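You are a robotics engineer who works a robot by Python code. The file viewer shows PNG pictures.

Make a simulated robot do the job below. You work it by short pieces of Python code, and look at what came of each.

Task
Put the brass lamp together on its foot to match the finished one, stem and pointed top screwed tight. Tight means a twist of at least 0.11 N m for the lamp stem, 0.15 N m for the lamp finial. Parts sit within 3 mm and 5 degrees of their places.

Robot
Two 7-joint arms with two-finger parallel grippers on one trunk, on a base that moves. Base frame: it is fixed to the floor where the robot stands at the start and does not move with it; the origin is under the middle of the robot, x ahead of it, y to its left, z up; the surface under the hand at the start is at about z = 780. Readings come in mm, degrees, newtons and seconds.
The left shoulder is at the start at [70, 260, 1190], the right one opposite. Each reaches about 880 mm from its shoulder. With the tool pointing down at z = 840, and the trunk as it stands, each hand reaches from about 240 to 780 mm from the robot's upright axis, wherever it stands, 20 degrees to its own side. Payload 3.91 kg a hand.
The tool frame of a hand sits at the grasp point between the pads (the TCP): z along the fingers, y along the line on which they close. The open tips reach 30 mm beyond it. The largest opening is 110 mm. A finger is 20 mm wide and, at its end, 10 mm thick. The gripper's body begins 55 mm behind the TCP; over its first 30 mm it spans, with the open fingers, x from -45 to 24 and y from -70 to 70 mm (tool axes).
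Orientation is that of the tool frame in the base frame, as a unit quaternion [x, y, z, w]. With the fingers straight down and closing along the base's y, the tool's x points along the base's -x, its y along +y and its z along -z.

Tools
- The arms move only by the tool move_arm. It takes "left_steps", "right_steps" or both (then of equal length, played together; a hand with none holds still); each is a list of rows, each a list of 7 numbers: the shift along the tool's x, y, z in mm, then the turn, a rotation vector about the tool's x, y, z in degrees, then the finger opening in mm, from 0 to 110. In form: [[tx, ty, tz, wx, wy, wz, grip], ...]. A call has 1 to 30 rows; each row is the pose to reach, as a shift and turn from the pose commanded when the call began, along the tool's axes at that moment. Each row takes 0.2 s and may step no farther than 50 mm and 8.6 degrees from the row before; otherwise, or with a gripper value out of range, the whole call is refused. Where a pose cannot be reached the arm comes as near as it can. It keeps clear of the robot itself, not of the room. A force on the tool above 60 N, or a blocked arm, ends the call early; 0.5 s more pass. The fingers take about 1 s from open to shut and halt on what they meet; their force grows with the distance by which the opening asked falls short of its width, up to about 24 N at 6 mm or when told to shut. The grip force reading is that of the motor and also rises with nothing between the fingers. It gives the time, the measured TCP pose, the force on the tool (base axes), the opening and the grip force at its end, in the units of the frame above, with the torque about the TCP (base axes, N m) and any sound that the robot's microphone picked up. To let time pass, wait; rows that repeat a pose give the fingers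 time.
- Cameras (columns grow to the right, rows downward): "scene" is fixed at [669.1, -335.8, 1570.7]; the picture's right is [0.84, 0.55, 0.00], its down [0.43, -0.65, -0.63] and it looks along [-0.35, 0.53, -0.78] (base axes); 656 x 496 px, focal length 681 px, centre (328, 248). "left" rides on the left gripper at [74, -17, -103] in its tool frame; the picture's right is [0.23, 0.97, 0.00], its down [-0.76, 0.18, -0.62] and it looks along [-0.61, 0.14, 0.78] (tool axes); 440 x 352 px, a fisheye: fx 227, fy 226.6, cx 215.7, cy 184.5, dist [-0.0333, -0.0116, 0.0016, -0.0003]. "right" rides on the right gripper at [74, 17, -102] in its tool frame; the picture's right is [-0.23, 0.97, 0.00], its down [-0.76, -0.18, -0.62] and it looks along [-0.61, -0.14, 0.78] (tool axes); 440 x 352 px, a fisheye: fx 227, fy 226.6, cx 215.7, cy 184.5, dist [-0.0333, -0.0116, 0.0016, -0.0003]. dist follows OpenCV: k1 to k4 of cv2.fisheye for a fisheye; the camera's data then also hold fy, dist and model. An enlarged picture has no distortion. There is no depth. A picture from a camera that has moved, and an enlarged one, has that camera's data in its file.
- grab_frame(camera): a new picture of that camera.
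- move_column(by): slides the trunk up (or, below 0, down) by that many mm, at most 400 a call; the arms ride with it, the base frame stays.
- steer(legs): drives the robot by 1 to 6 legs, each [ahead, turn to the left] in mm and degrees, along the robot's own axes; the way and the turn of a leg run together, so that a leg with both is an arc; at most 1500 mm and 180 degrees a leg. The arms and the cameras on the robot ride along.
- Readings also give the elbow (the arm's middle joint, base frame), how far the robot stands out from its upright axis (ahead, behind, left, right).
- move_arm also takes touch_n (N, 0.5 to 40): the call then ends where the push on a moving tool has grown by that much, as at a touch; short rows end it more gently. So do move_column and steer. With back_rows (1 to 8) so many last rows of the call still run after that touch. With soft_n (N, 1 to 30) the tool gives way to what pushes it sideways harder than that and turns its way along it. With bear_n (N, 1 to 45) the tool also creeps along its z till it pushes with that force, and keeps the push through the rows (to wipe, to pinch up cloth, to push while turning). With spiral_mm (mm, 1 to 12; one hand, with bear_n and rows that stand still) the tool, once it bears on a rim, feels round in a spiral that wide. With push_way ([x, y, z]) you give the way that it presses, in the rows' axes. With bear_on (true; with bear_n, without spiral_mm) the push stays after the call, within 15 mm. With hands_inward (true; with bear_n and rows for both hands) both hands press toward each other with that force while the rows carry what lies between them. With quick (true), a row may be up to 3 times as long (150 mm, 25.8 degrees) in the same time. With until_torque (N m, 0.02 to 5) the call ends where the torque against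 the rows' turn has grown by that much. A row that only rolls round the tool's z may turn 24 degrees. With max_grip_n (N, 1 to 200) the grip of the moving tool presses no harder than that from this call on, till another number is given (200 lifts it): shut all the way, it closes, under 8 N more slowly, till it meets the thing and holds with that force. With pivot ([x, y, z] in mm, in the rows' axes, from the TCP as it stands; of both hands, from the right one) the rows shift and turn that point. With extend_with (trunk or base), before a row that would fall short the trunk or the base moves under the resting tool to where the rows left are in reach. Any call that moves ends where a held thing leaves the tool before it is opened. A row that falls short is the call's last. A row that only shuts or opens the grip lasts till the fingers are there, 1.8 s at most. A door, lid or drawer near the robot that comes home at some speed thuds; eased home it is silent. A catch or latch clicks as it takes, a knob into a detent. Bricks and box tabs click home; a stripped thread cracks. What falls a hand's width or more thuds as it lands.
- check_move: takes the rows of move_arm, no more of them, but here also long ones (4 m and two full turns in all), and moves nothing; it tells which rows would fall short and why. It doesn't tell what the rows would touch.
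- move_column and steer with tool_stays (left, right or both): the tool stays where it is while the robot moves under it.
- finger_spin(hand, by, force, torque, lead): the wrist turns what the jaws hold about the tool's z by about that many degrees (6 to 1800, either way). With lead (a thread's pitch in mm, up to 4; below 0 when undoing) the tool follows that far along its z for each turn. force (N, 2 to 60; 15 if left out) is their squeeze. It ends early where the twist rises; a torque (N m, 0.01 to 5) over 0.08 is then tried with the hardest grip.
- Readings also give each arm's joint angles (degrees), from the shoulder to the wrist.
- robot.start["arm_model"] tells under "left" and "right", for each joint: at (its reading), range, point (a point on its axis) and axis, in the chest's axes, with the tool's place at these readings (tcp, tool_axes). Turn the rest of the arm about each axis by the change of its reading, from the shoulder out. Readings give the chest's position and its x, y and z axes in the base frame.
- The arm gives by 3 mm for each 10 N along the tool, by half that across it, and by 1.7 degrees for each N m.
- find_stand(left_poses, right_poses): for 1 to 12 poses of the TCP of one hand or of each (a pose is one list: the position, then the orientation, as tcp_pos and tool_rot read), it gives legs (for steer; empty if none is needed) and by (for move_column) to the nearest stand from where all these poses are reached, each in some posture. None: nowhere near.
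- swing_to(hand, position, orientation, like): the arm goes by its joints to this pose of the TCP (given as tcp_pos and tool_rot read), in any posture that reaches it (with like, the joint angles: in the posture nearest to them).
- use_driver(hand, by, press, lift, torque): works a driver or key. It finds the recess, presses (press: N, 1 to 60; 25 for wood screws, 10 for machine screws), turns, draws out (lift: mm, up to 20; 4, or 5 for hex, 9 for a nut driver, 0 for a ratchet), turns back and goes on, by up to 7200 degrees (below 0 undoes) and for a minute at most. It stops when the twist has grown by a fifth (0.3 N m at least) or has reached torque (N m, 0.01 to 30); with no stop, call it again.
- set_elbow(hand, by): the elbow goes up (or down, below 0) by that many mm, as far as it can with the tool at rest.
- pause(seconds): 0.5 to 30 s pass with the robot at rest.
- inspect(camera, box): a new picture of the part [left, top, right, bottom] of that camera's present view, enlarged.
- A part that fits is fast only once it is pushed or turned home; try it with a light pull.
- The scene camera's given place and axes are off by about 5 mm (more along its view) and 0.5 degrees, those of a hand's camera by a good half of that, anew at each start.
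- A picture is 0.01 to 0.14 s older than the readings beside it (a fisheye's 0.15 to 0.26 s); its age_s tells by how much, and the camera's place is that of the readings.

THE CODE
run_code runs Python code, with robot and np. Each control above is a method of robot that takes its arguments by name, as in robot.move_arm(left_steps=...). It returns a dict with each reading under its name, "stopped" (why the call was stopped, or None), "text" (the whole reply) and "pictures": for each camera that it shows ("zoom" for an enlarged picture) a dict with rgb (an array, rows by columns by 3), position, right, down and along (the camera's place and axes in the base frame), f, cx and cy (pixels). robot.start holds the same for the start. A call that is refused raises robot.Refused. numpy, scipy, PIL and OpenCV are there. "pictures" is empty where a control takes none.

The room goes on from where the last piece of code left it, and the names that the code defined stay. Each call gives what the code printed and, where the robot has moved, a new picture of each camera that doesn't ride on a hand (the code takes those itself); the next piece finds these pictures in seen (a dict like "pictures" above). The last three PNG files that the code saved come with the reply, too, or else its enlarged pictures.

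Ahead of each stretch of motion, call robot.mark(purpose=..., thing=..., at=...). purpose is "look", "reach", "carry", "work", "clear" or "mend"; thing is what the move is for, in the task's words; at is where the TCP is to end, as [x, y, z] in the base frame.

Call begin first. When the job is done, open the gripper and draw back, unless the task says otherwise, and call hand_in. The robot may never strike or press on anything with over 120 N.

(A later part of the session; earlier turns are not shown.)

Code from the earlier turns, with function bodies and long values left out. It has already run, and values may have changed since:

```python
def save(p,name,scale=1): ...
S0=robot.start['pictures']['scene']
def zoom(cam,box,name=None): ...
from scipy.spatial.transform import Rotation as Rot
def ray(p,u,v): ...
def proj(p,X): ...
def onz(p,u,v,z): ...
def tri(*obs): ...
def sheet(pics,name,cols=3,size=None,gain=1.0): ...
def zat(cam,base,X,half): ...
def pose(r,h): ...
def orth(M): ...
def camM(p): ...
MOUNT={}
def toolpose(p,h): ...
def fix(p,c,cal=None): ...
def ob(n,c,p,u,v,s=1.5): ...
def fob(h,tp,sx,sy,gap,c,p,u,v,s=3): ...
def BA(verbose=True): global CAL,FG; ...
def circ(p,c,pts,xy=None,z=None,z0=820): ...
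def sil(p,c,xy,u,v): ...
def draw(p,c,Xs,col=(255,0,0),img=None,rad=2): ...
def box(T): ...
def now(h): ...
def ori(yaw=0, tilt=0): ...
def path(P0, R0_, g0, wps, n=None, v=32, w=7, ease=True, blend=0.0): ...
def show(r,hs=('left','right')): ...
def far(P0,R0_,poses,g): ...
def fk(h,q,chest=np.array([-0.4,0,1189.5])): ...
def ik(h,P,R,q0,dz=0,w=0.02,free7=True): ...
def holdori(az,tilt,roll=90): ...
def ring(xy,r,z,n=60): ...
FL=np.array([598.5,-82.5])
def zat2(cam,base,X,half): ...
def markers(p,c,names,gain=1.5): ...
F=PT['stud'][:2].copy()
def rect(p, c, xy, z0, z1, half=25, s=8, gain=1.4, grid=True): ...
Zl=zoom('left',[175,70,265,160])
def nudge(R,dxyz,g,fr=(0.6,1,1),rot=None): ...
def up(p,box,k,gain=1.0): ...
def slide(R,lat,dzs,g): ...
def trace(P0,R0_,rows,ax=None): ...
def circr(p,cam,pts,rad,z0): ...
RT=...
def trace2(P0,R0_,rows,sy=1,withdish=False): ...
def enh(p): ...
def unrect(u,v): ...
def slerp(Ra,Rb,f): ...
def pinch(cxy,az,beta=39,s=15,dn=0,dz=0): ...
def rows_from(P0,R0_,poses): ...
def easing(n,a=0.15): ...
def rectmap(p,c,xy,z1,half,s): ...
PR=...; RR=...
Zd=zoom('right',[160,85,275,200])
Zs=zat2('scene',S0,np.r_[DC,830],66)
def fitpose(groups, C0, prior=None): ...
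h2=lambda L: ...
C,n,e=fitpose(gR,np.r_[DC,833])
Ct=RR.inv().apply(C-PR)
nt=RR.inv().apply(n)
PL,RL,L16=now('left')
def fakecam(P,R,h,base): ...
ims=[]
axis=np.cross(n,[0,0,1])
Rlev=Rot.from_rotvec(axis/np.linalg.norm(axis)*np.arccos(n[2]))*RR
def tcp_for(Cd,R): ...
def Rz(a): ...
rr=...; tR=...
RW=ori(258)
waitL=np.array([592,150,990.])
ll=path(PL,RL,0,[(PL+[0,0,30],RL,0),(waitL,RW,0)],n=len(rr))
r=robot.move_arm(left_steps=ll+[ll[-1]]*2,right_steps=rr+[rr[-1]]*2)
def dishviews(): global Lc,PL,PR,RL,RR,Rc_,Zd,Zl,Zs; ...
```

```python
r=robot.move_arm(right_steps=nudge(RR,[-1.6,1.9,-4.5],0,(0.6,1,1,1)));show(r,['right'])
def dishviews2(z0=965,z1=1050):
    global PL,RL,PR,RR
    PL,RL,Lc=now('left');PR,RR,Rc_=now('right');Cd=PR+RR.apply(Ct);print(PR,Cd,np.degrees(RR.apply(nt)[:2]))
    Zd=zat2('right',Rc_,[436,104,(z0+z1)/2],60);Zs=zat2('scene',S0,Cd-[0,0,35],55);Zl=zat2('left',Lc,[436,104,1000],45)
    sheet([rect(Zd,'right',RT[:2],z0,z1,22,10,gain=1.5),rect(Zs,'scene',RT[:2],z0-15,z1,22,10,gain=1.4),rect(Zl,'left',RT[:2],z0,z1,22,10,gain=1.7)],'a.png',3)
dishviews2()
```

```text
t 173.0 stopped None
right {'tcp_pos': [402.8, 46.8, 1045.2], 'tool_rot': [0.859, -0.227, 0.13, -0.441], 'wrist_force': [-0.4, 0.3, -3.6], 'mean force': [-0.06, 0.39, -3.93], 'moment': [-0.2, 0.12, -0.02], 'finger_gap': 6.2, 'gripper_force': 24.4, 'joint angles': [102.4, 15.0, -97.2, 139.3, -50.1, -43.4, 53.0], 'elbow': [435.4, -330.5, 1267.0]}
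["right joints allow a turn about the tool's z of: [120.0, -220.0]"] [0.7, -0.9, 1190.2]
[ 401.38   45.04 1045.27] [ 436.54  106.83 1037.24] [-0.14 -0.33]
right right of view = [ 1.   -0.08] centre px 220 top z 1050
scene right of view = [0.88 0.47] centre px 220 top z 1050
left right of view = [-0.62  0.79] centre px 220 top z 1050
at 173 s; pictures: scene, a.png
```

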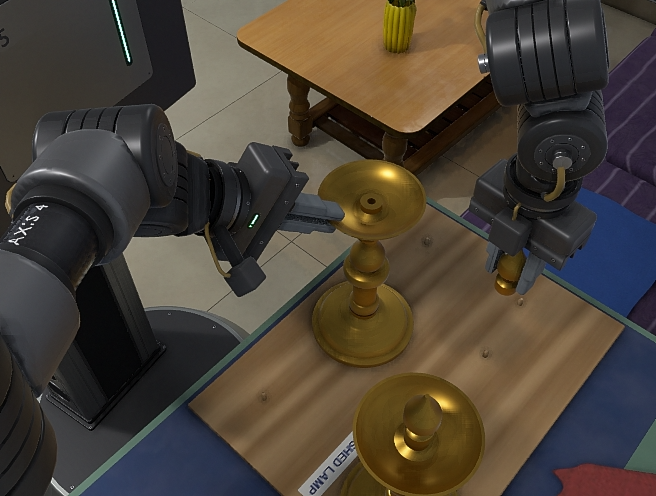

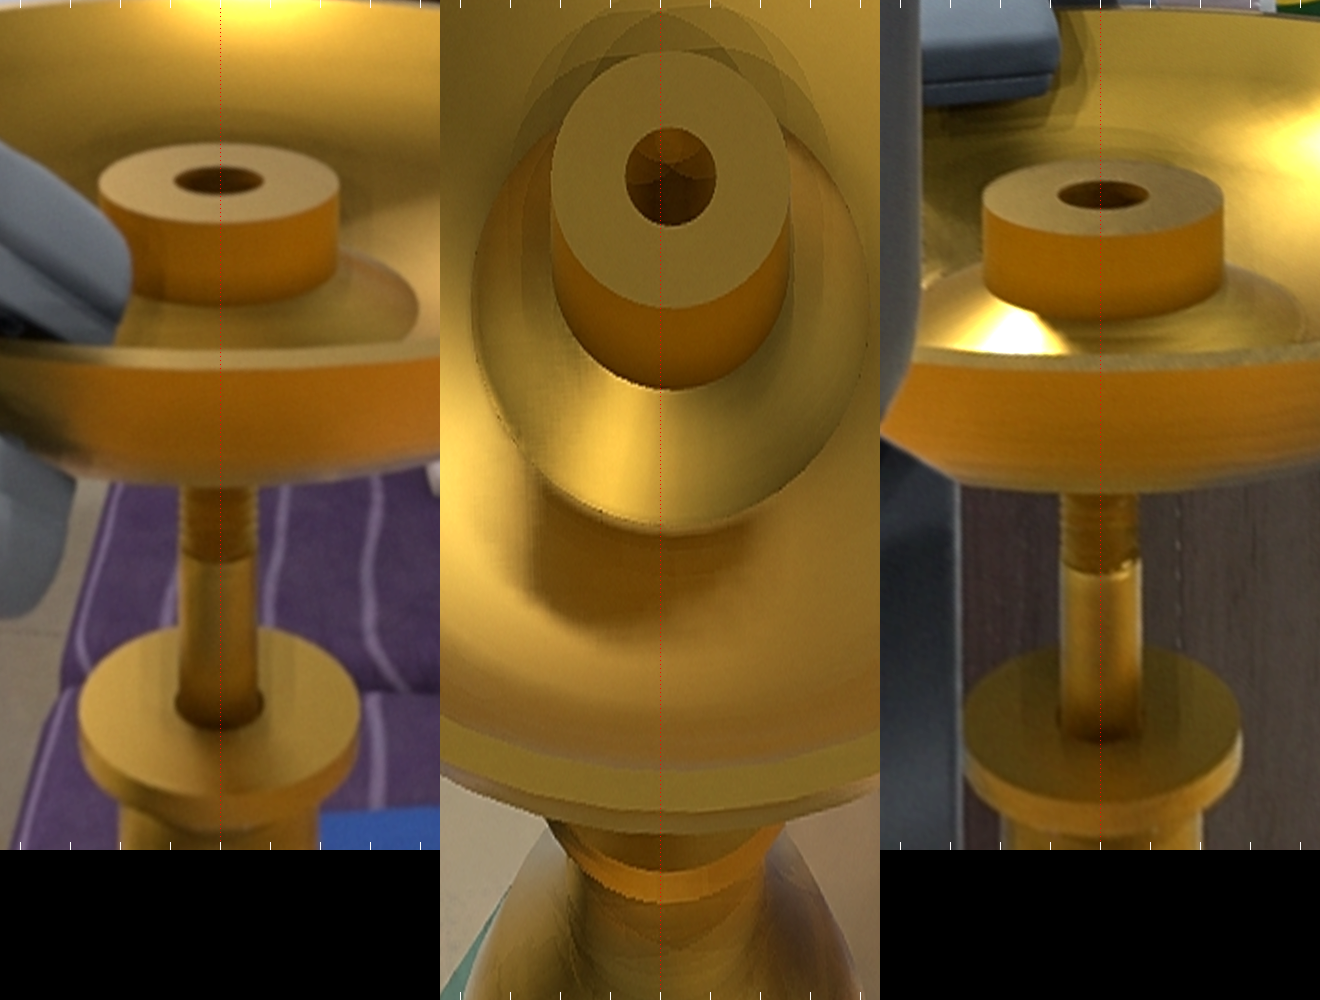

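```python
dzs=[0.5,2,4,6,9,12,15,17.5,20,22.5,25,28,31,33,34.5,36,37.5,39]
r=robot.move_arm(right_steps=slide(RR,[-0.3,-0.55],dzs,0),touch_n=4);show(r,['right'])
dishviews2(940,1025)
```

```text
t 177.1 stopped None
right {'tcp_pos': [400.9, 45.7, 1007.5], 'tool_rot': [0.859, -0.225, 0.128, -0.441], 'wrist_force': [-0.1, 1.7, 0.8], 'moment': [-0.05, 0.03, -0.02], 'finger_gap': 5.8, 'gripper_force': 24.6, 'joint angles': [93.7, 16.4, -97.7, 138.0, -47.7, -48.3, 43.6], 'elbow': [442.1, -337.0, 1209.1]}
["right joints allow a turn about the tool's z of: [130.0, -220.0]"] [0.5, -0.9, 1190.2]
[ 401.55   43.93 1008.78] [ 436.39  105.95 1001.1 ] [-0.3  -0.56]
right right of view = [ 1.   -0.08] centre px 220 top z 1025
scene right of view = [0.88 0.47] centre px 220 top z 1025
left right of view = [-0.62  0.79] centre px 220 top z 1025
at 177 s; pictures: scene, a.png
```

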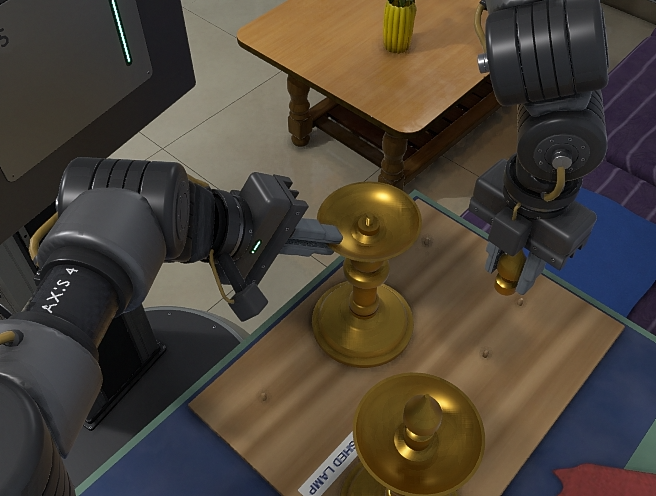

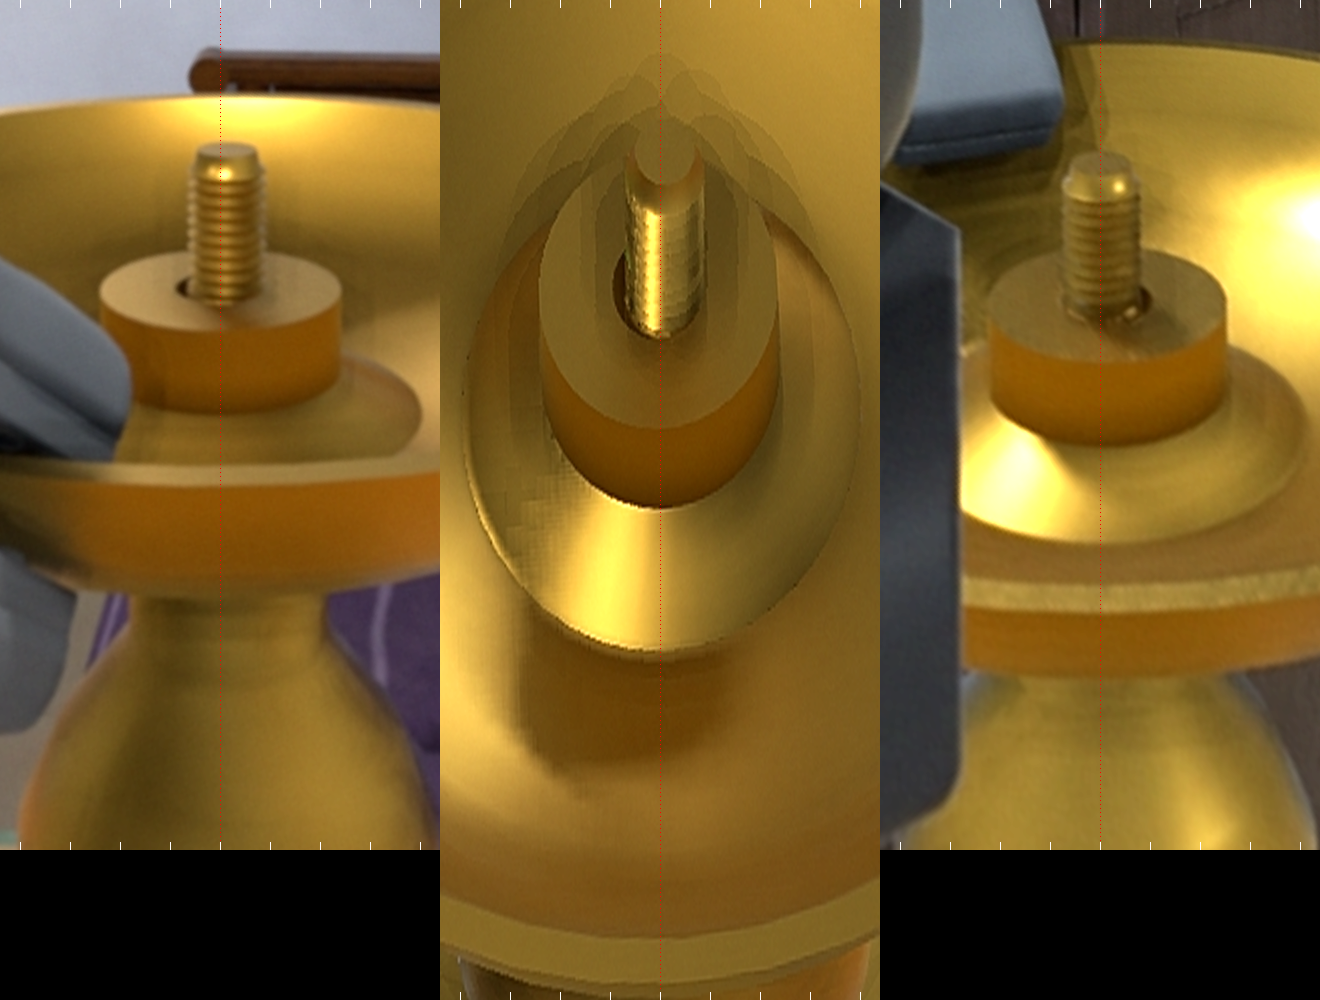

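```python
AZH=50;RH2=holdori(AZH,46,270);dh=np.array([np.cos(np.radians(AZH)),np.sin(np.radians(AZH)),0])
HOLD2=np.r_[F,814]-47*dh-RH2.apply([0,10,30])
zb=RR.apply([0,0,1])
Rm=holdori(62,48,270)
rr=path(PR,RR,18,[(PR-30*zb,RR,18),(np.array([386,10,975.]),Rm,0),(np.array([385,25,905.]),holdori(57,47,270),0),(HOLD2+[0,0,7],RH2,0)],v=22)
for i,row in enumerate(rr): row[6]=18 if i<4 else 0
RF=ori(320);tL=np.r_[RT[:2],1009+8+50.3]
ll=path(PL,RL,0,[(np.array([560,141,1040.]),ori(270),0),(np.array([490,118,1074.]),ori(300),0),(tL,RF,0)],n=len(rr))
print(len(rr),HOLD2,robot.check_move(left_steps=ll,right_steps=rr)['text']);trace2(PR,RR,rr,1,True)
for row in ll: print((PL+RL.apply(row[:3])).round(0),end='')
```

```text
14 [396.56  56.29 842.03] every row is in reach
[ 399.   40. 1012.] lamp 0.0 finished 113.0 low 977.0
[ 393.   30. 1020.] lamp 7.0 finished 122.0 low 985.0
[ 389.   23. 1026.] lamp 15.0 finished 129.0 low 991.0
[ 388.   19. 1013.] lamp 9.0 finished 125.0 low 978.0
[387.  12. 989.] lamp 17.0 finished 114.0 low 960.0
[386.  10. 968.] lamp 32.0 finished 108.0 low 939.0
[385.  12. 948.] lamp 47.0 finished 107.0 low 919.0
[384.  17. 929.] lamp 42.0 finished 110.0 low 899.0
[385.  23. 910.] lamp 34.0 finished 113.0 low 881.0
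[387.  30. 892.] lamp 27.0 finished 116.0 low 863.0
[390.  39. 875.] lamp 28.0 finished 122.0 low 846.0
[393.  48. 861.] lamp 21.0 finished 128.0 low 831.0
[396.  54. 852.] lamp 15.0 finished 132.0 low 822.0
[397.  56. 849.] lamp 13.0 finished 134.0 low 820.0
[589. 148. 994.][ 582.  147. 1008.][ 570.  144. 1028.][ 557.  140. 1043.][ 544.  136. 1053.][ 531.  132. 1061.][ 518.  127. 1068.][ 505.  123. 1072.][ 491.  118. 1074.][ 476.  114. 1074.][ 461.  110. 1073.][ 448.  107. 1070.][ 439.  105. 1068.][ 436.  104. 1067.]
at 177 s; pictures: scene
```

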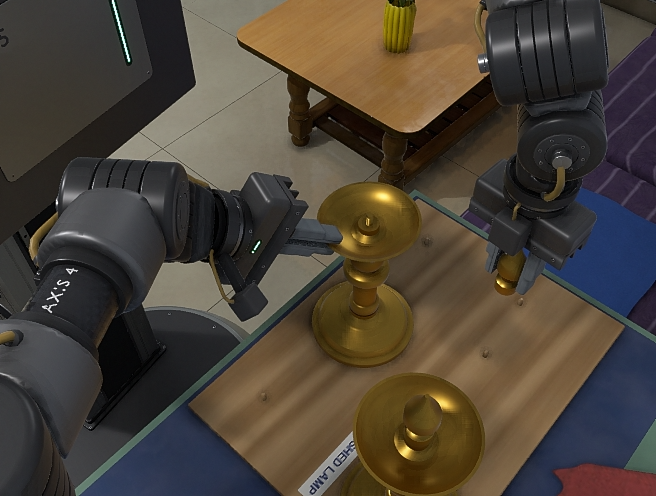

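```python
rr=path(PR,RR,18,[(PR-26*zb,RR,18),(PR-46*zb+[0,-2,-8],holdori(63,53,270),18),(np.array([384,-6,965.]),holdori(66,50,270),0),(np.array([384,20,900.]),holdori(58,47,270),0),(HOLD2+[0,0,7],RH2,0)],v=20)
for i,row in enumerate(rr): row[6]=18 if i<4 else 0
ll=path(PL,RL,0,[(np.array([560,141,1040.]),ori(270),0),(np.array([490,118,1074.]),ori(300),0),(tL,RF,0)],n=len(rr))
t=robot.check_move(left_steps=ll,right_steps=rr)['text'];print(len(rr),t);trace2(PR,RR,rr,1,True)
```

```text
17 every row is in reach
[ 400.   42. 1010.] lamp 0.0 finished 112.0 low 976.0
[ 397.   36. 1015.] lamp 2.0 finished 117.0 low 980.0
[ 392.   27. 1022.] lamp 10.0 finished 125.0 low 988.0
[ 383.   11. 1028.] lamp 24.0 finished 132.0 low 993.0
[ 382.    5. 1018.] lamp 25.0 finished 127.0 low 990.0
[ 382.   -1. 1000.] lamp 29.0 finished 118.0 low 971.0
[383.  -5. 979.] lamp 35.0 finished 108.0 low 951.0
[384.  -6. 962.] lamp 45.0 finished 103.0 low 933.0
[384.  -2. 945.] lamp 56.0 finished 103.0 low 916.0
[383.   5. 928.] lamp 53.0 finished 106.0 low 899.0
[383.  14. 911.] lamp 43.0 finished 110.0 low 882.0
[385.  22. 896.] lamp 34.0 finished 114.0 low 867.0
[387.  32. 881.] lamp 29.0 finished 119.0 low 852.0
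[391.  42. 867.] lamp 27.0 finished 125.0 low 838.0
[394.  50. 857.] lamp 19.0 finished 130.0 low 827.0
[396.  55. 851.] lamp 14.0 finished 133.0 low 822.0
[397.  56. 849.] lamp 13.0 finished 134.0 low 820.0
at 177 s; pictures: scene
```

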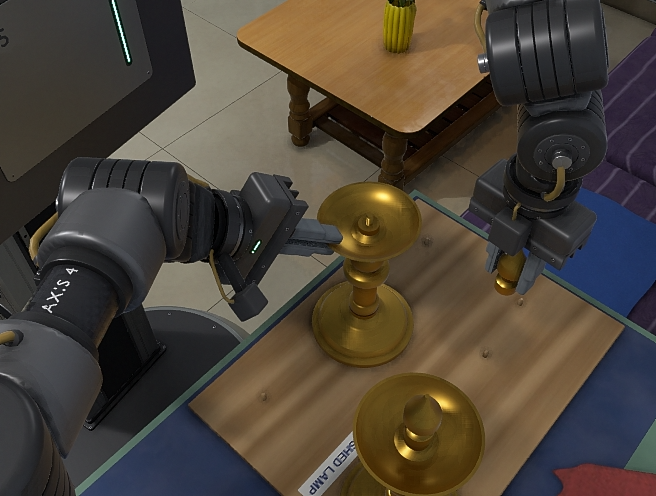

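```python
robot.mark(purpose='clear',thing='dish of the lamp',at=[383.,11.,1028.])
r=robot.move_arm(right_steps=[[0,0,0,0,0,0,18]]*2);show(r,['right'])
robot.mark(purpose='carry',thing='lamp finial (right hand: to the lamp foot)',at=[float(RT[0]),float(RT[1]),1050.])
r=robot.move_arm(left_steps=ll,right_steps=rr);show(r)
PR,RR,_=now('right')
if r['stopped'] is None:
    robot.mark(purpose='work',thing='lamp foot (hold it steady)',at=[float(x) for x in HOLD2])
    r=robot.move_arm(right_steps=[[0,0,0,0,0,0,0]]*6,bear_n=15,push_way=RR.inv().apply([0,0,-1]).round(4).tolist(),bear_on=True);show(r)
def finviews(z0=965,z1=1075):
    global PL,RL,Zl,Zs
    PL,RL,Lc=now('left');print(PL,np.degrees(RL.apply([0,0,-1])[:2]))
    Zl=zat2('left',Lc,PL-[0,0,35],60);Zs=zat2('scene',S0,[436,104,1020],50)
    sheet([rect(Zl,'left',RT[:2],z0-20,z1,24,8,gain=1.6),rect(Zs,'scene',RT[:2],z0-20,z1,24,8,gain=1.4),markers(Zl,'left',[],1.5)],'a.png',3)
finviews()
```

```text
t 177.8 stopped None
right {'tcp_pos': [400.0, 45.7, 1007.1], 'tool_rot': [0.861, -0.225, 0.127, -0.439], 'wrist_force': [-0.9, 0.4, 0.0], 'mean force': [0.45, 0.2, 0.11], 'moment': [0.0, -0.02, -0.02], 'finger_gap': 18.1, 'gripper_force': 0.0, 'joint angles': [94.0, 16.0, -97.9, 138.0, -48.0, -48.2, 44.4], 'elbow': [445.5, -332.8, 1213.6]}
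["right joints allow a turn about the tool's z of: [130.0, -220.0]"] [0.6, -1.0, 1190.2]
t 181.7 stopped None
left {'tcp_pos': [435.9, 101.8, 1068.3], 'tool_rot': [0.338, 0.941, -0.001, -0.001], 'wrist_force': [-0.6, 0.0, -2.4], 'moment': [0.01, -0.01, 0.02], 'finger_gap': 31.0, 'gripper_force': 24.0, 'joint angles': [123.6, 15.9, -106.1, 117.4, -69.0, 25.9, 152.2], 'elbow': [384.5, 337.7, 1389.8]}
right {'tcp_pos': [395.0, 57.0, 847.1], 'tool_rot': [0.866, -0.315, 0.132, -0.364], 'wrist_force': [-0.4, 0.2, -0.4], 'moment': [-0.01, 0.02, 0.04], 'finger_gap': 0.0, 'gripper_force': 18.6, 'joint angles': [79.3, 7.7, -114.2, 123.8, -36.8, -60.4, 38.4], 'elbow': [441.6, -285.8, 1108.1]}
["left joints allow a turn about the tool's z of: [330.0, -20.0]", "right joints allow a turn about the tool's z of: [160.0, -230.0]"] [0.5, -0.9, 1189.7]
t 183.1 stopped None
left {'tcp_pos': [434.2, 101.8, 1068.2], 'tool_rot': [0.339, 0.941, -0.001, -0.001], 'wrist_force': [0.0, 0.5, -2.7], 'mean force': [0.02, -0.12, -1.88], 'moment': [0.0, 0.03, 0.0], 'finger_gap': 31.0, 'gripper_force': 24.1, 'joint angles': [123.5, 15.9, -106.1, 117.5, -69.0, 25.7, 152.3], 'elbow': [384.5, 337.7, 1389.8]}
right {'tcp_pos': [394.4, 58.2, 842.0], 'tool_rot': [0.864, -0.315, 0.136, -0.37], 'wrist_force': [0.9, 0.2, 16.0], 'mean force': [0.39, 0.32, 9.77], 'still pressing with': 15, 'moment': [0.17, -0.16, 0.01], 'finger_gap': 0.0, 'gripper_force': 18.7, 'joint angles': [77.3, 9.0, -114.8, 123.0, -31.4, -61.4, 31.9], 'elbow': [436.9, -290.5, 1094.2]}
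["right joints allow a turn about the tool's z of: [190.0, -220.0]"] [-0.4, -0.7, 1190.6]
[ 434.71  102.51 1067.78] [0.15 0.1 ]
left right of view = [-0.44 -0.9 ] centre px 192 top z 1075
scene right of view = [0.88 0.47] centre px 192 top z 1075
at 183 s; pictures: scene, a.png
```

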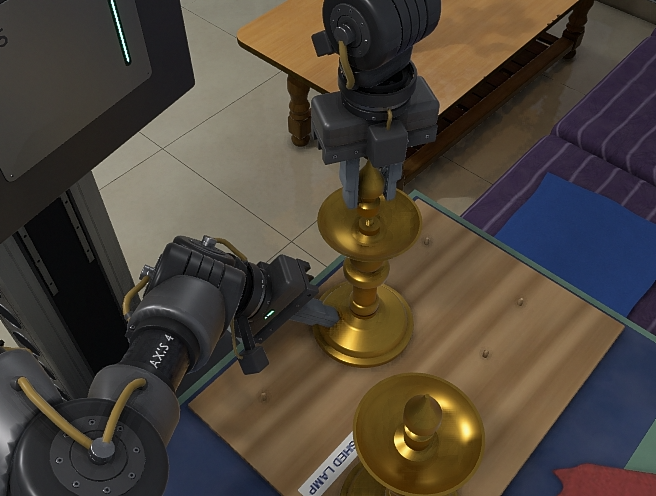

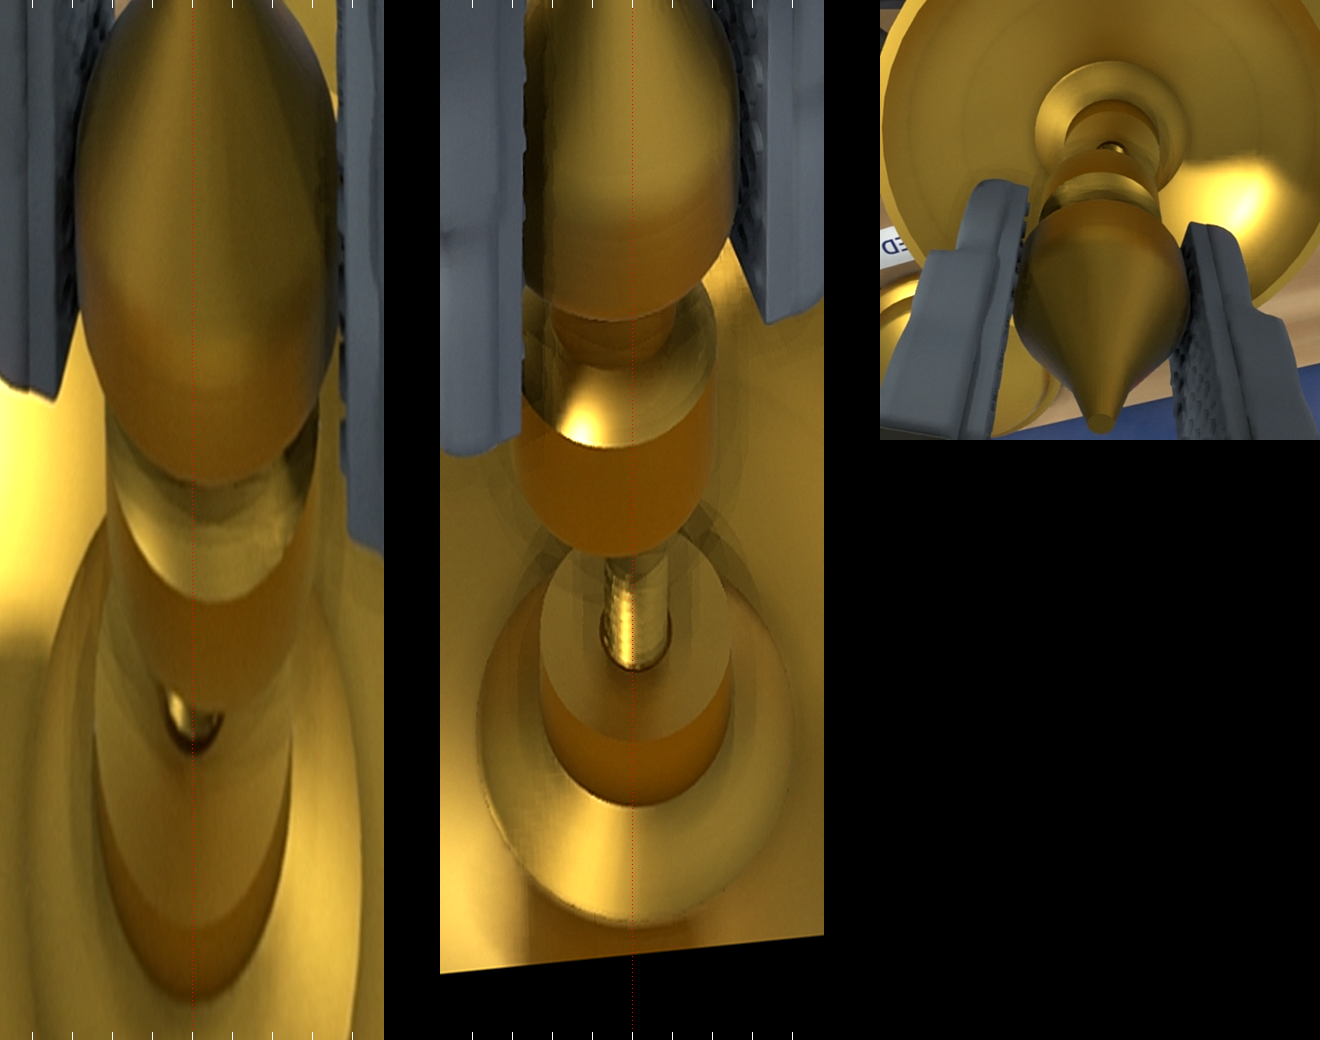

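```python
robot.mark(purpose='carry',thing='lamp finial',at=[436.7,104.2,1050.])
r=robot.move_arm(left_steps=nudge(RL,[2.0,1.5,-5.5],0,(0.6,1,1,1)));show(r,['left']);finviews()
```

```text
t 184.5 stopped None
left {'tcp_pos': [437.4, 103.2, 1063.6], 'tool_rot': [0.339, 0.941, -0.001, -0.001], 'wrist_force': [-0.3, 0.0, -0.5], 'mean force': [0.08, 0.23, -2.1], 'moment': [0.01, -0.01, -0.03], 'finger_gap': 31.0, 'gripper_force': 25.1, 'joint angles': [123.0, 15.9, -106.5, 117.2, -69.0, 25.1, 151.7], 'elbow': [386.0, 335.6, 1379.3]}
["left joints allow a turn about the tool's z of: [330.0, -20.0]"] [-0.4, -0.6, 1190.6]
[ 438.33  102.98 1064.03] [0.14 0.  ]
left right of view = [-0.46 -0.89] centre px 192 top z 1075
scene right of view = [0.88 0.47] centre px 192 top z 1075
at 185 s; pictures: scene, a.png
```

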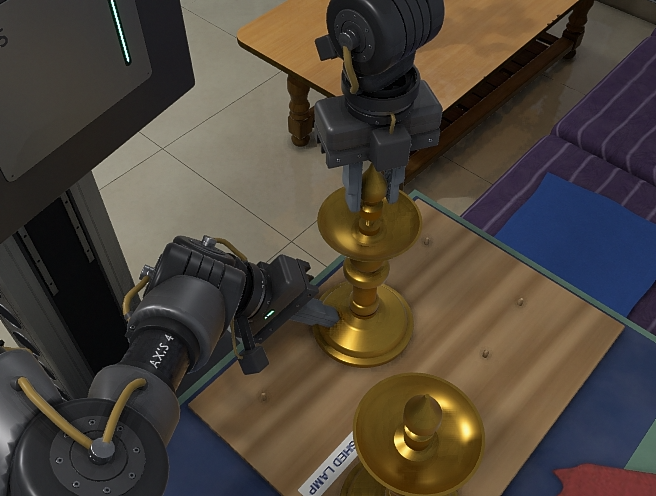

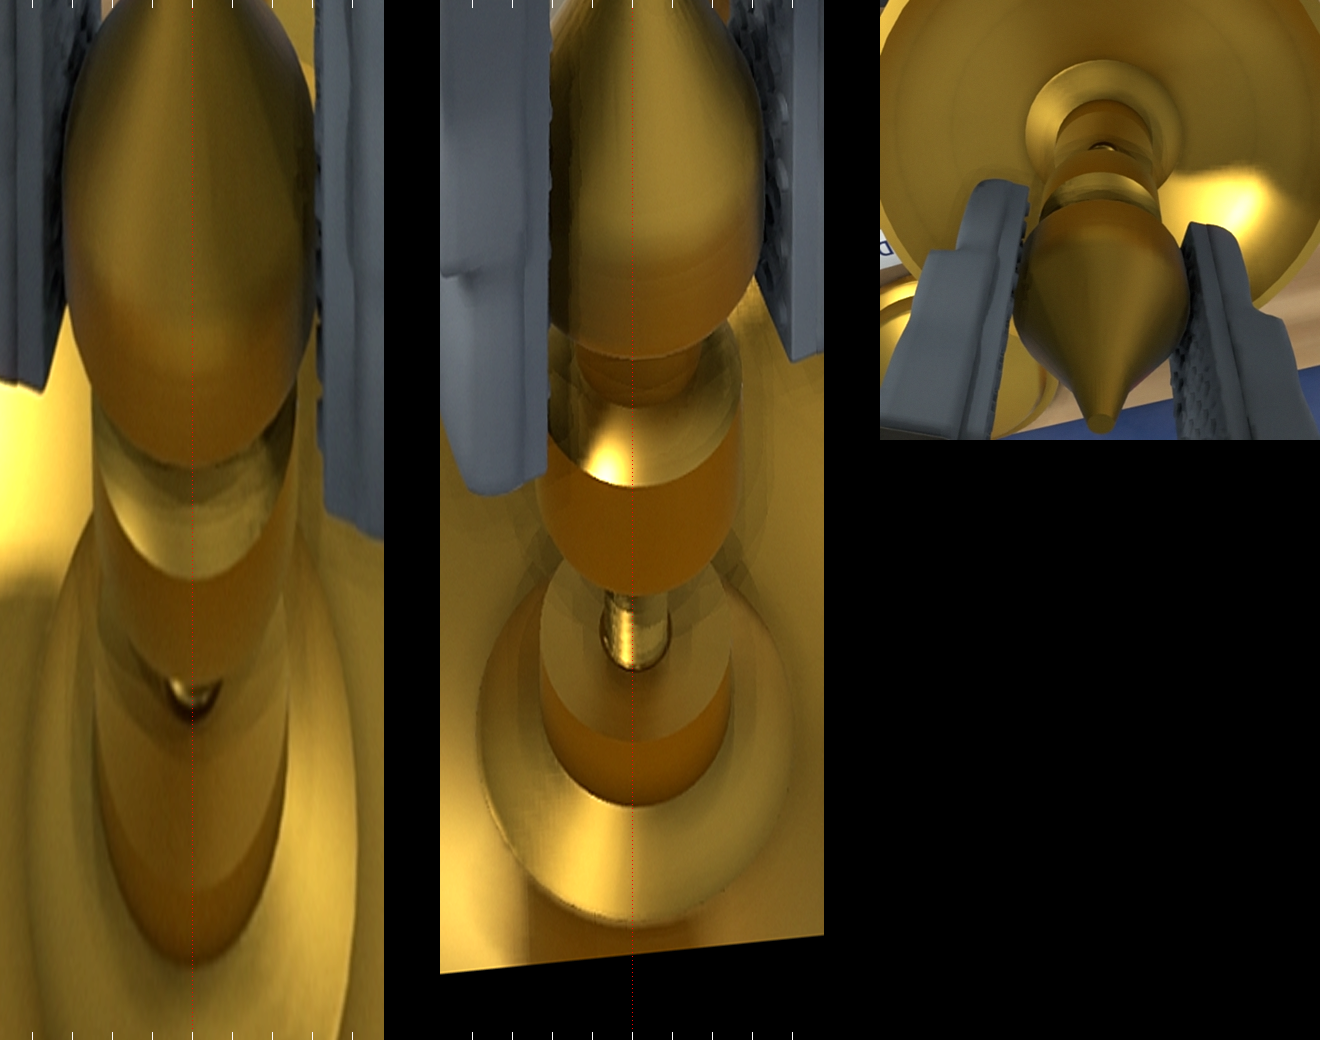

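```python
r=robot.move_arm(left_steps=slide(RL,[-0.5,0.45],[0.5,2,3.5,5,6.5,8,9.5,11,12.5,14,15.5,17,18.5],0),touch_n=3.5);show(r,['left']);finviews()
```

```text
t 187.0 stopped stopped in row 10 (left hand): the force on the tool changed by as much as was asked; the commanded pose now lies on the row's line, as far along as the tool got
left {'tcp_pos': [437.4, 103.8, 1048.5], 'tool_rot': [0.339, 0.941, 0.0, -0.002], 'wrist_force': [-1.5, -1.4, -0.9], 'moment': [-0.03, 0.0, 0.0], 'finger_gap': 31.0, 'gripper_force': 24.0, 'joint angles': [121.3, 15.8, -107.0, 117.7, -68.7, 23.1, 152.1], 'elbow': [392.5, 335.6, 1375.4]}
["left joints allow a turn about the tool's z of: [330.0, -20.0]", "stopped in row 10 (left hand): the force on the tool changed by as much as was asked; the commanded pose now lies on the row's line, as far along as the tool got"] [-0.5, -0.8, 1190.6]
[ 438.3   104.04 1049.63] [0.08 0.04]
left right of view = [-0.47 -0.88] centre px 192 top z 1075
scene right of view = [0.88 0.47] centre px 192 top z 1075
at 187 s; pictures: scene, a.png
```

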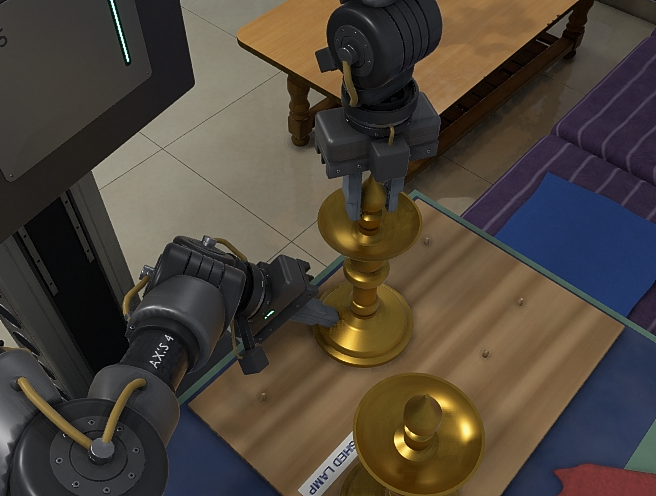

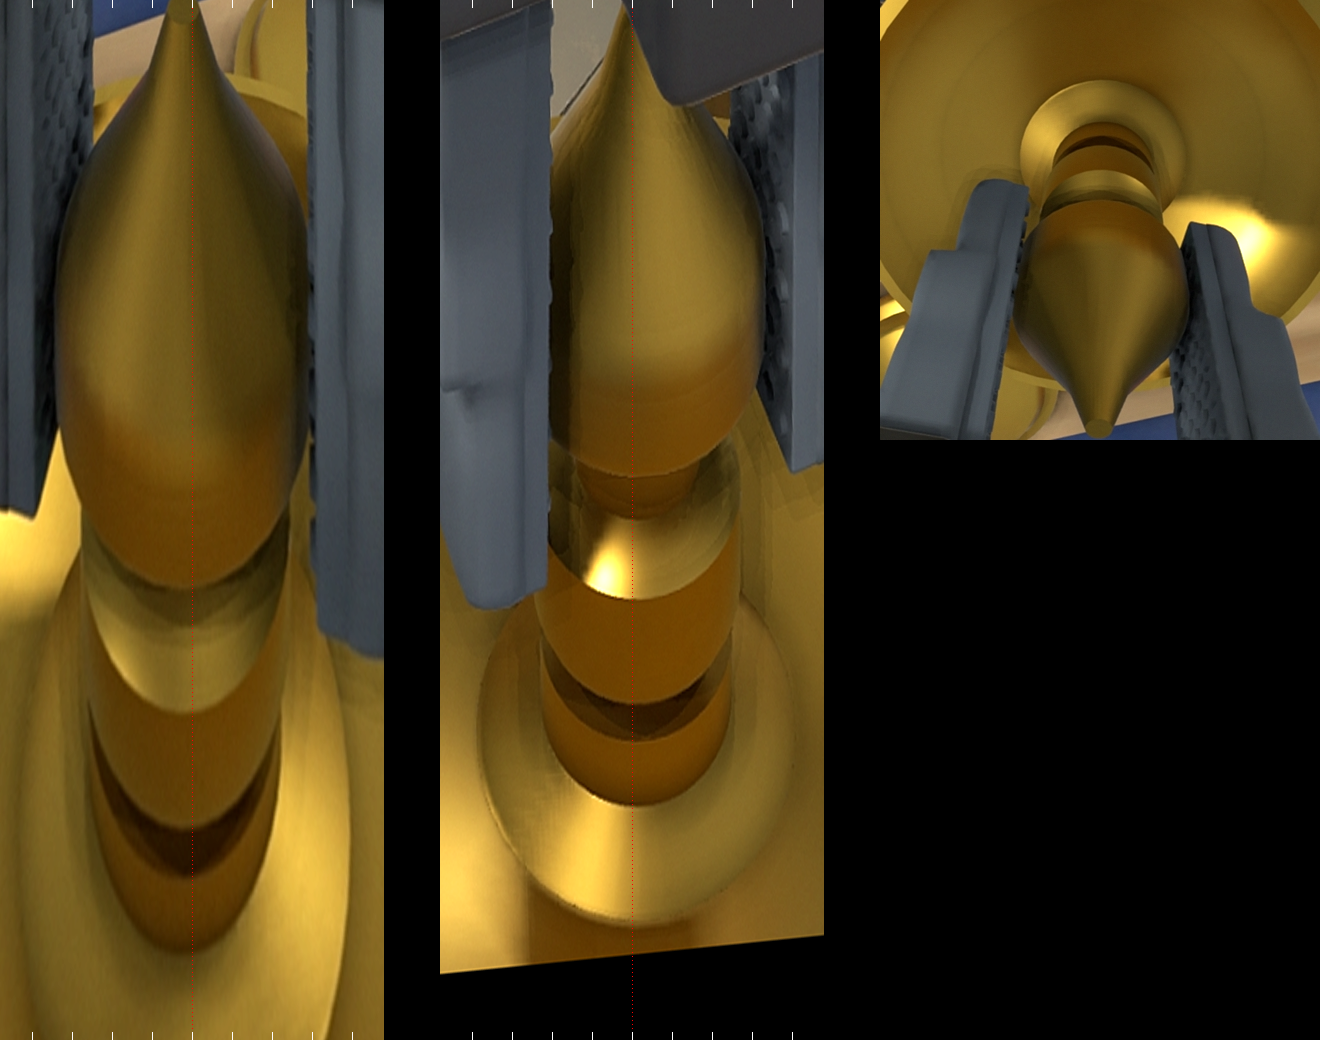

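```python
robot.mark(purpose='work',thing='lamp finial (screw tight)',at=[436.7,104.2,1044.])
r=robot.finger_spin(hand='left',by=1700,force=20,torque=0.25,lead=1.25);show(r)
finviews()
```

```text
t 247.8 stopped None
left {'tcp_pos': [437.0, 104.4, 1046.0], 'tool_rot': [-0.09, 0.996, 0.001, -0.002], 'wrist_force': [0.0, -0.8, -0.5], 'mean force': [0.1, -0.23, -0.45], 'moment': [-0.02, 0.01, 0.06], 'finger_gap': 48.2, 'gripper_force': 0.1, 'joint angles': [111.3, 17.2, -93.0, 116.9, -83.7, 19.9, -159.5], 'elbow': [413.6, 343.6, 1321.8]}
right {'tcp_pos': [393.9, 58.1, 841.9], 'tool_rot': [0.864, -0.315, 0.135, -0.37], 'wrist_force': [-0.3, 0.4, 13.8], 'mean force': [0.11, 0.27, 14.17], 'still pressing with': 15, 'moment': [0.17, -0.1, 0.03], 'finger_gap': 0.0, 'gripper_force': 18.8, 'joint angles': [77.4, 8.9, -114.6, 123.1, -32.0, -61.3, 32.6], 'elbow': [434.5, -292.2, 1095.8]}
['fingers rolled: 1210.0', 'strokes: 7'] [-0.8, -0.5, 1188.8]
[ 437.2   105.64 1045.23] [ 0.2  -0.14]
left right of view = [ 0.37 -0.93] centre px 192 top z 1075
scene right of view = [0.88 0.47] centre px 192 top z 1075
at 248 s; pictures: scene, a.png
```

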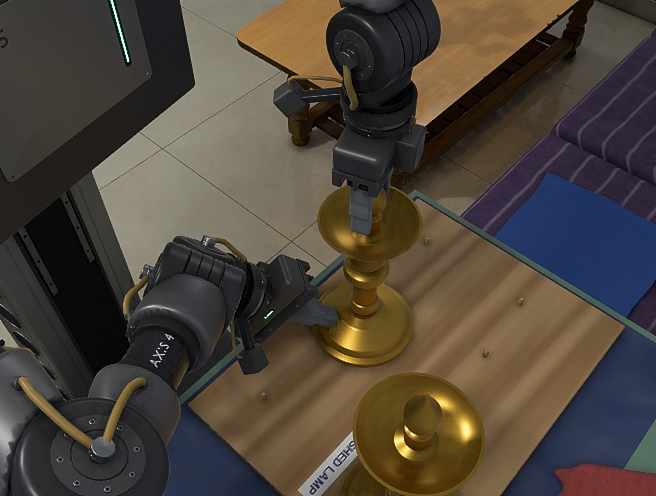

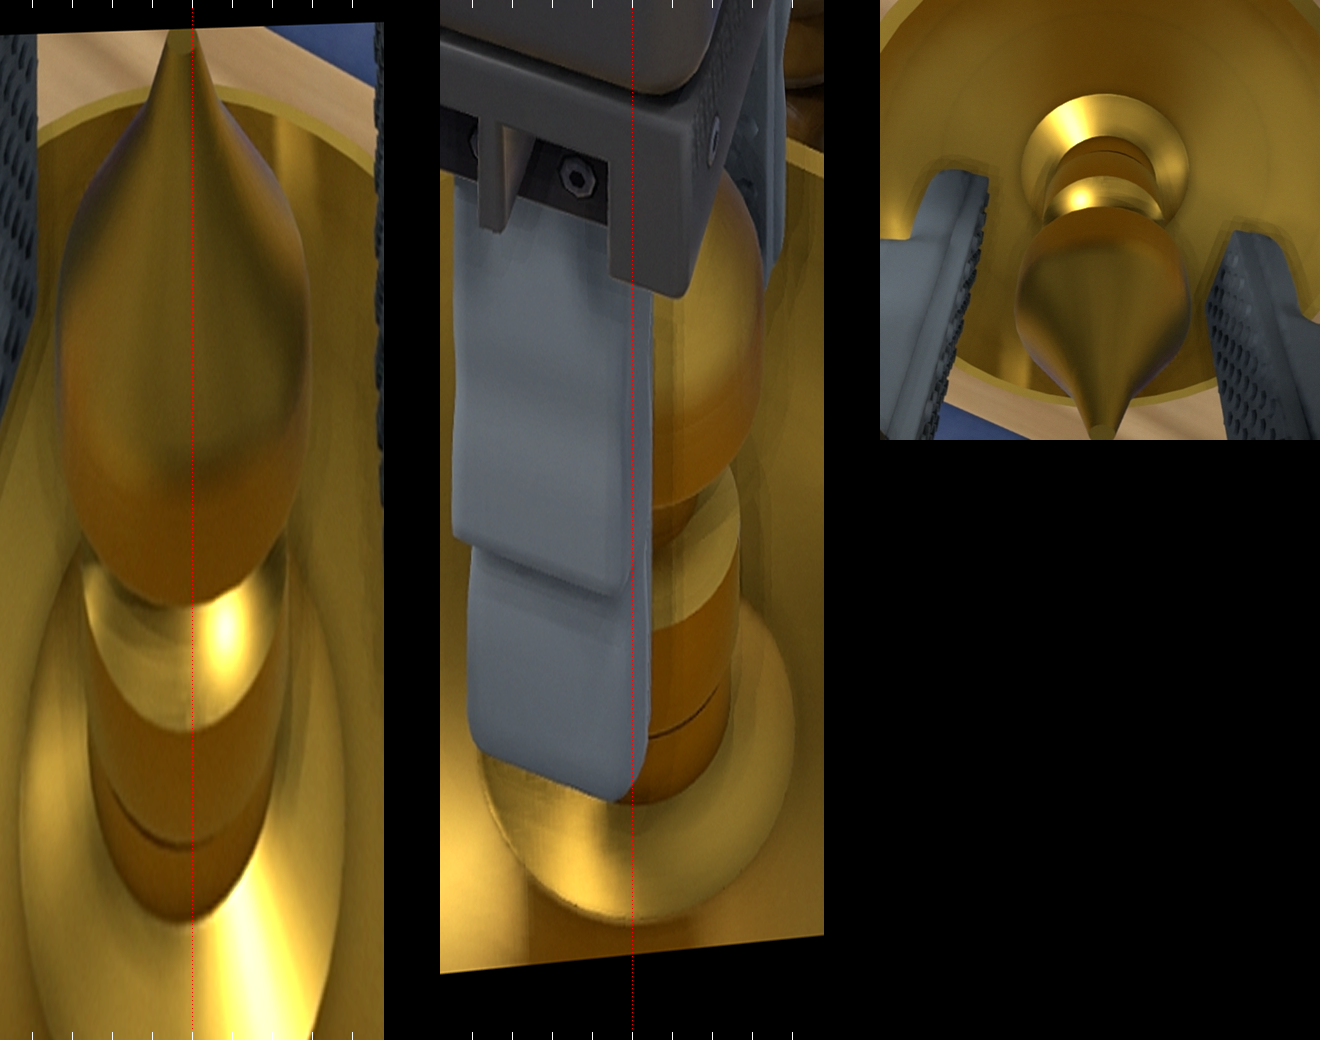

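```python
r=robot.finger_spin(hand='left',by=700,force=20,torque=0.25,lead=1.25);show(r)
finviews()
```

```text
t 280.2 stopped the twist at the wrist rose to the torque asked for
left {'tcp_pos': [436.3, 105.2, 1045.6], 'tool_rot': [0.976, -0.218, 0.002, -0.003], 'wrist_force': [0.5, 0.3, -0.4], 'mean force': [0.11, -0.3, -0.24], 'moment': [-0.01, -0.03, 0.01], 'finger_gap': 48.2, 'gripper_force': 0.0, 'joint angles': [110.8, 17.2, -92.2, 117.2, -84.7, 19.3, -14.9], 'elbow': [415.1, 342.8, 1319.0]}
right {'tcp_pos': [393.9, 57.3, 840.9], 'tool_rot': [0.864, -0.315, 0.135, -0.37], 'wrist_force': [-0.7, -0.6, 14.1], 'mean force': [-0.55, -0.57, 14.68], 'still pressing with': 15, 'moment': [0.21, -0.07, 0.0], 'finger_gap': 0.0, 'gripper_force': 18.7, 'joint angles': [77.4, 8.9, -114.6, 123.1, -32.0, -61.2, 32.6], 'elbow': [434.5, -292.2, 1095.8]}
['fingers rolled: 247.0', 'strokes: 4', 'stopped: the twist at the wrist rose to the torque asked for'] [-0.9, -0.6, 1188.8]
[ 435.64  106.42 1045.59] [-0.15 -0.3 ]
left right of view = [0.21 0.98] centre px 192 top z 1075
scene right of view = [0.88 0.47] centre px 192 top z 1075
at 280 s; pictures: scene, a.png
```

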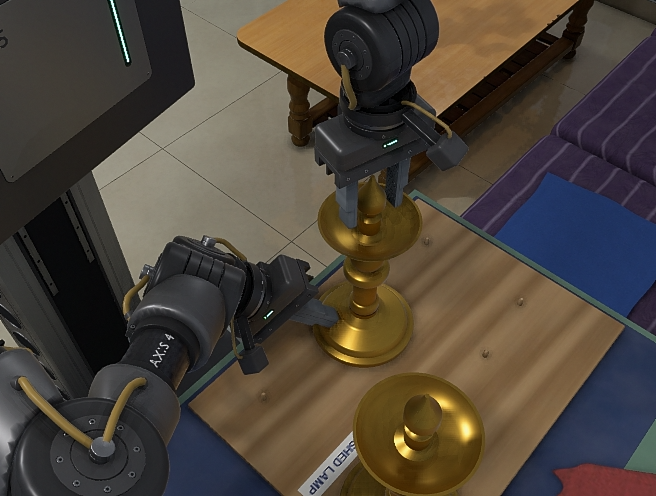

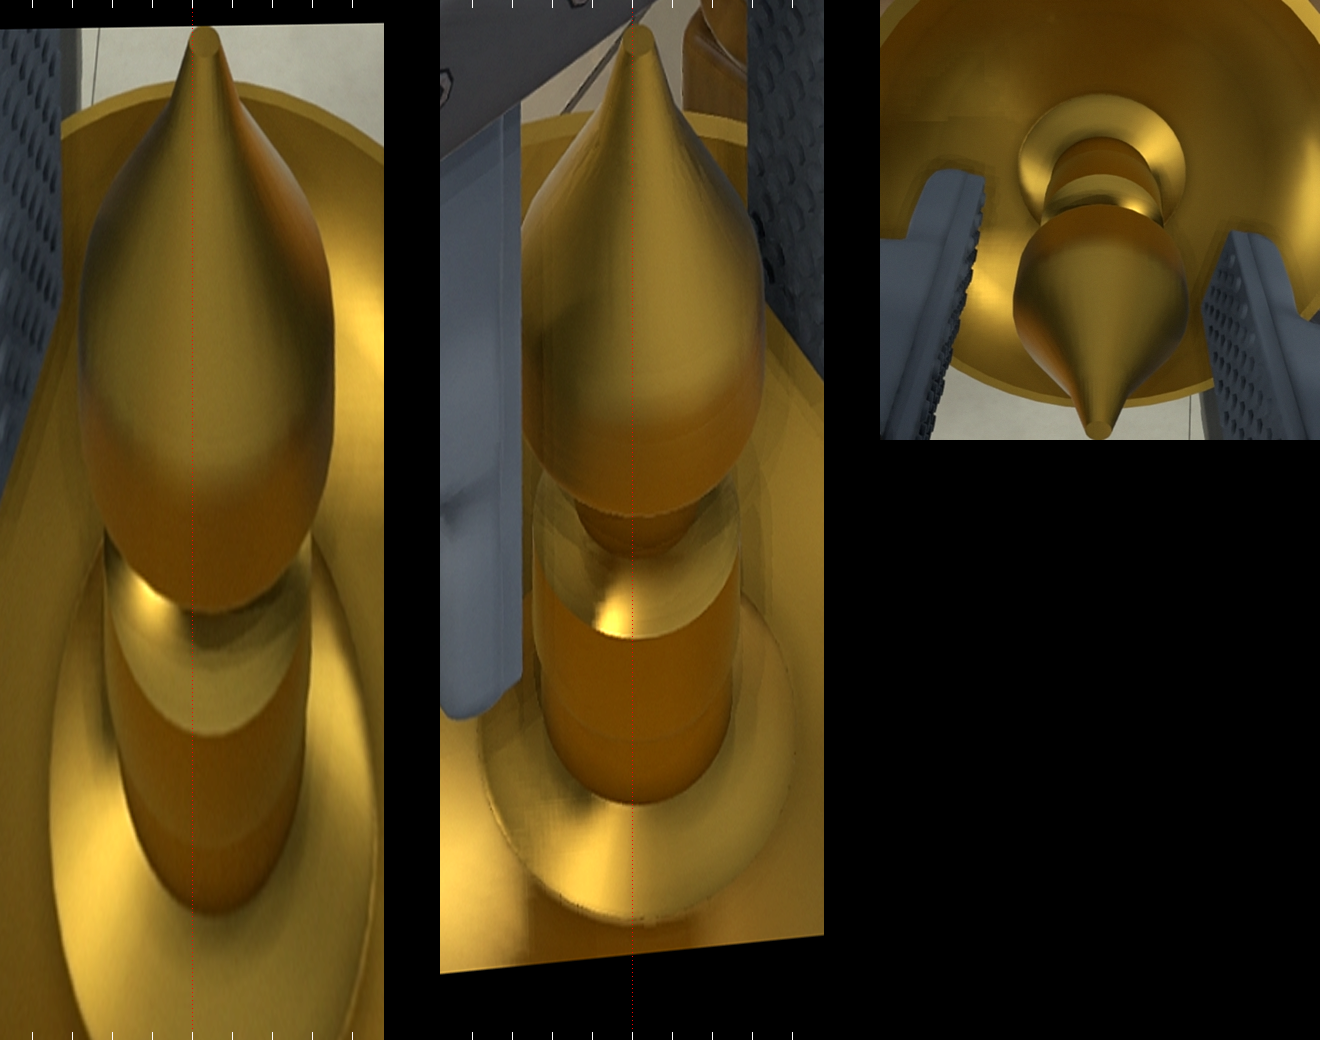

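```python
PL,RL,_=now('left');PR,RR,_=now('right');zb=RR.apply([0,0,1]);xb=RL.apply([-1,0,0])
endL=np.array([420,255,1075.]);endR=np.array([372,-45,925.])
ll=path(PL,RL,48,[(PL+[0,0,14]+12*xb,RL,70),(PL+[0,0,28]+45*xb+[0,8,0],RL,80),(endL,RL,80)],n=11)
rr=path(PR,RR,0,[(PR-14*zb+[0,0,10],RR,0),(endR,holdori(58,42,270),70)],n=11)
for row in ll: row[6]=80
for i,row in enumerate(rr): row[6]=0 if i<4 else 70
print(robot.check_move(left_steps=ll,right_steps=rr)['text']);trace2(PR,RR,rr,1,True)
for row in ll:
    P=PL+RL.apply(row[:3]);print(P.round(0),RL.inv().apply(np.r_[RT[:2],1060]-P).round(0))
```

```text
every row is in reach
[392.  57. 845.] lamp 14.0 finished 141.0 low 816.0
[389.  54. 855.] lamp 18.0 finished 138.0 low 826.0
[383.  46. 866.] lamp 28.0 finished 138.0 low 837.0
[378.  37. 876.] lamp 33.0 finished 138.0 low 847.0
[374.  26. 886.] lamp 18.0 finished 138.0 low 831.0
[372.  14. 895.] lamp 28.0 finished 137.0 low 840.0
[371.   1. 904.] lamp 39.0 finished 135.0 low 849.0
[370. -14. 912.] lamp 52.0 finished 134.0 low 858.0
[371. -29. 919.] lamp 63.0 finished 133.0 low 865.0
[372. -41. 924.] lamp 67.0 finished 132.0 low 870.0
[372. -45. 925.] lamp 68.0 finished 132.0 low 871.0
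[ 433.  108. 1050.] [  4.   2. -10.]
[ 425.  112. 1060.] [14.  2. -0.]
[ 407.  123. 1069.] [35.  4.  9.]
[ 395.  135. 1074.] [51. 10. 14.]
[ 391.  146. 1074.] [59. 18. 14.]
[ 391.  162. 1074.] [66. 32. 14.]
[ 393.  181. 1074.] [72. 51. 14.]
[ 400.  204. 1075.] [76. 74. 14.]
[ 409.  229. 1075.] [ 79. 101.  14.]
[ 417.  248. 1075.] [ 79. 122.  14.]
[ 420.  255. 1075.] [ 79. 129.  14.]
at 280 s; pictures: scene
```

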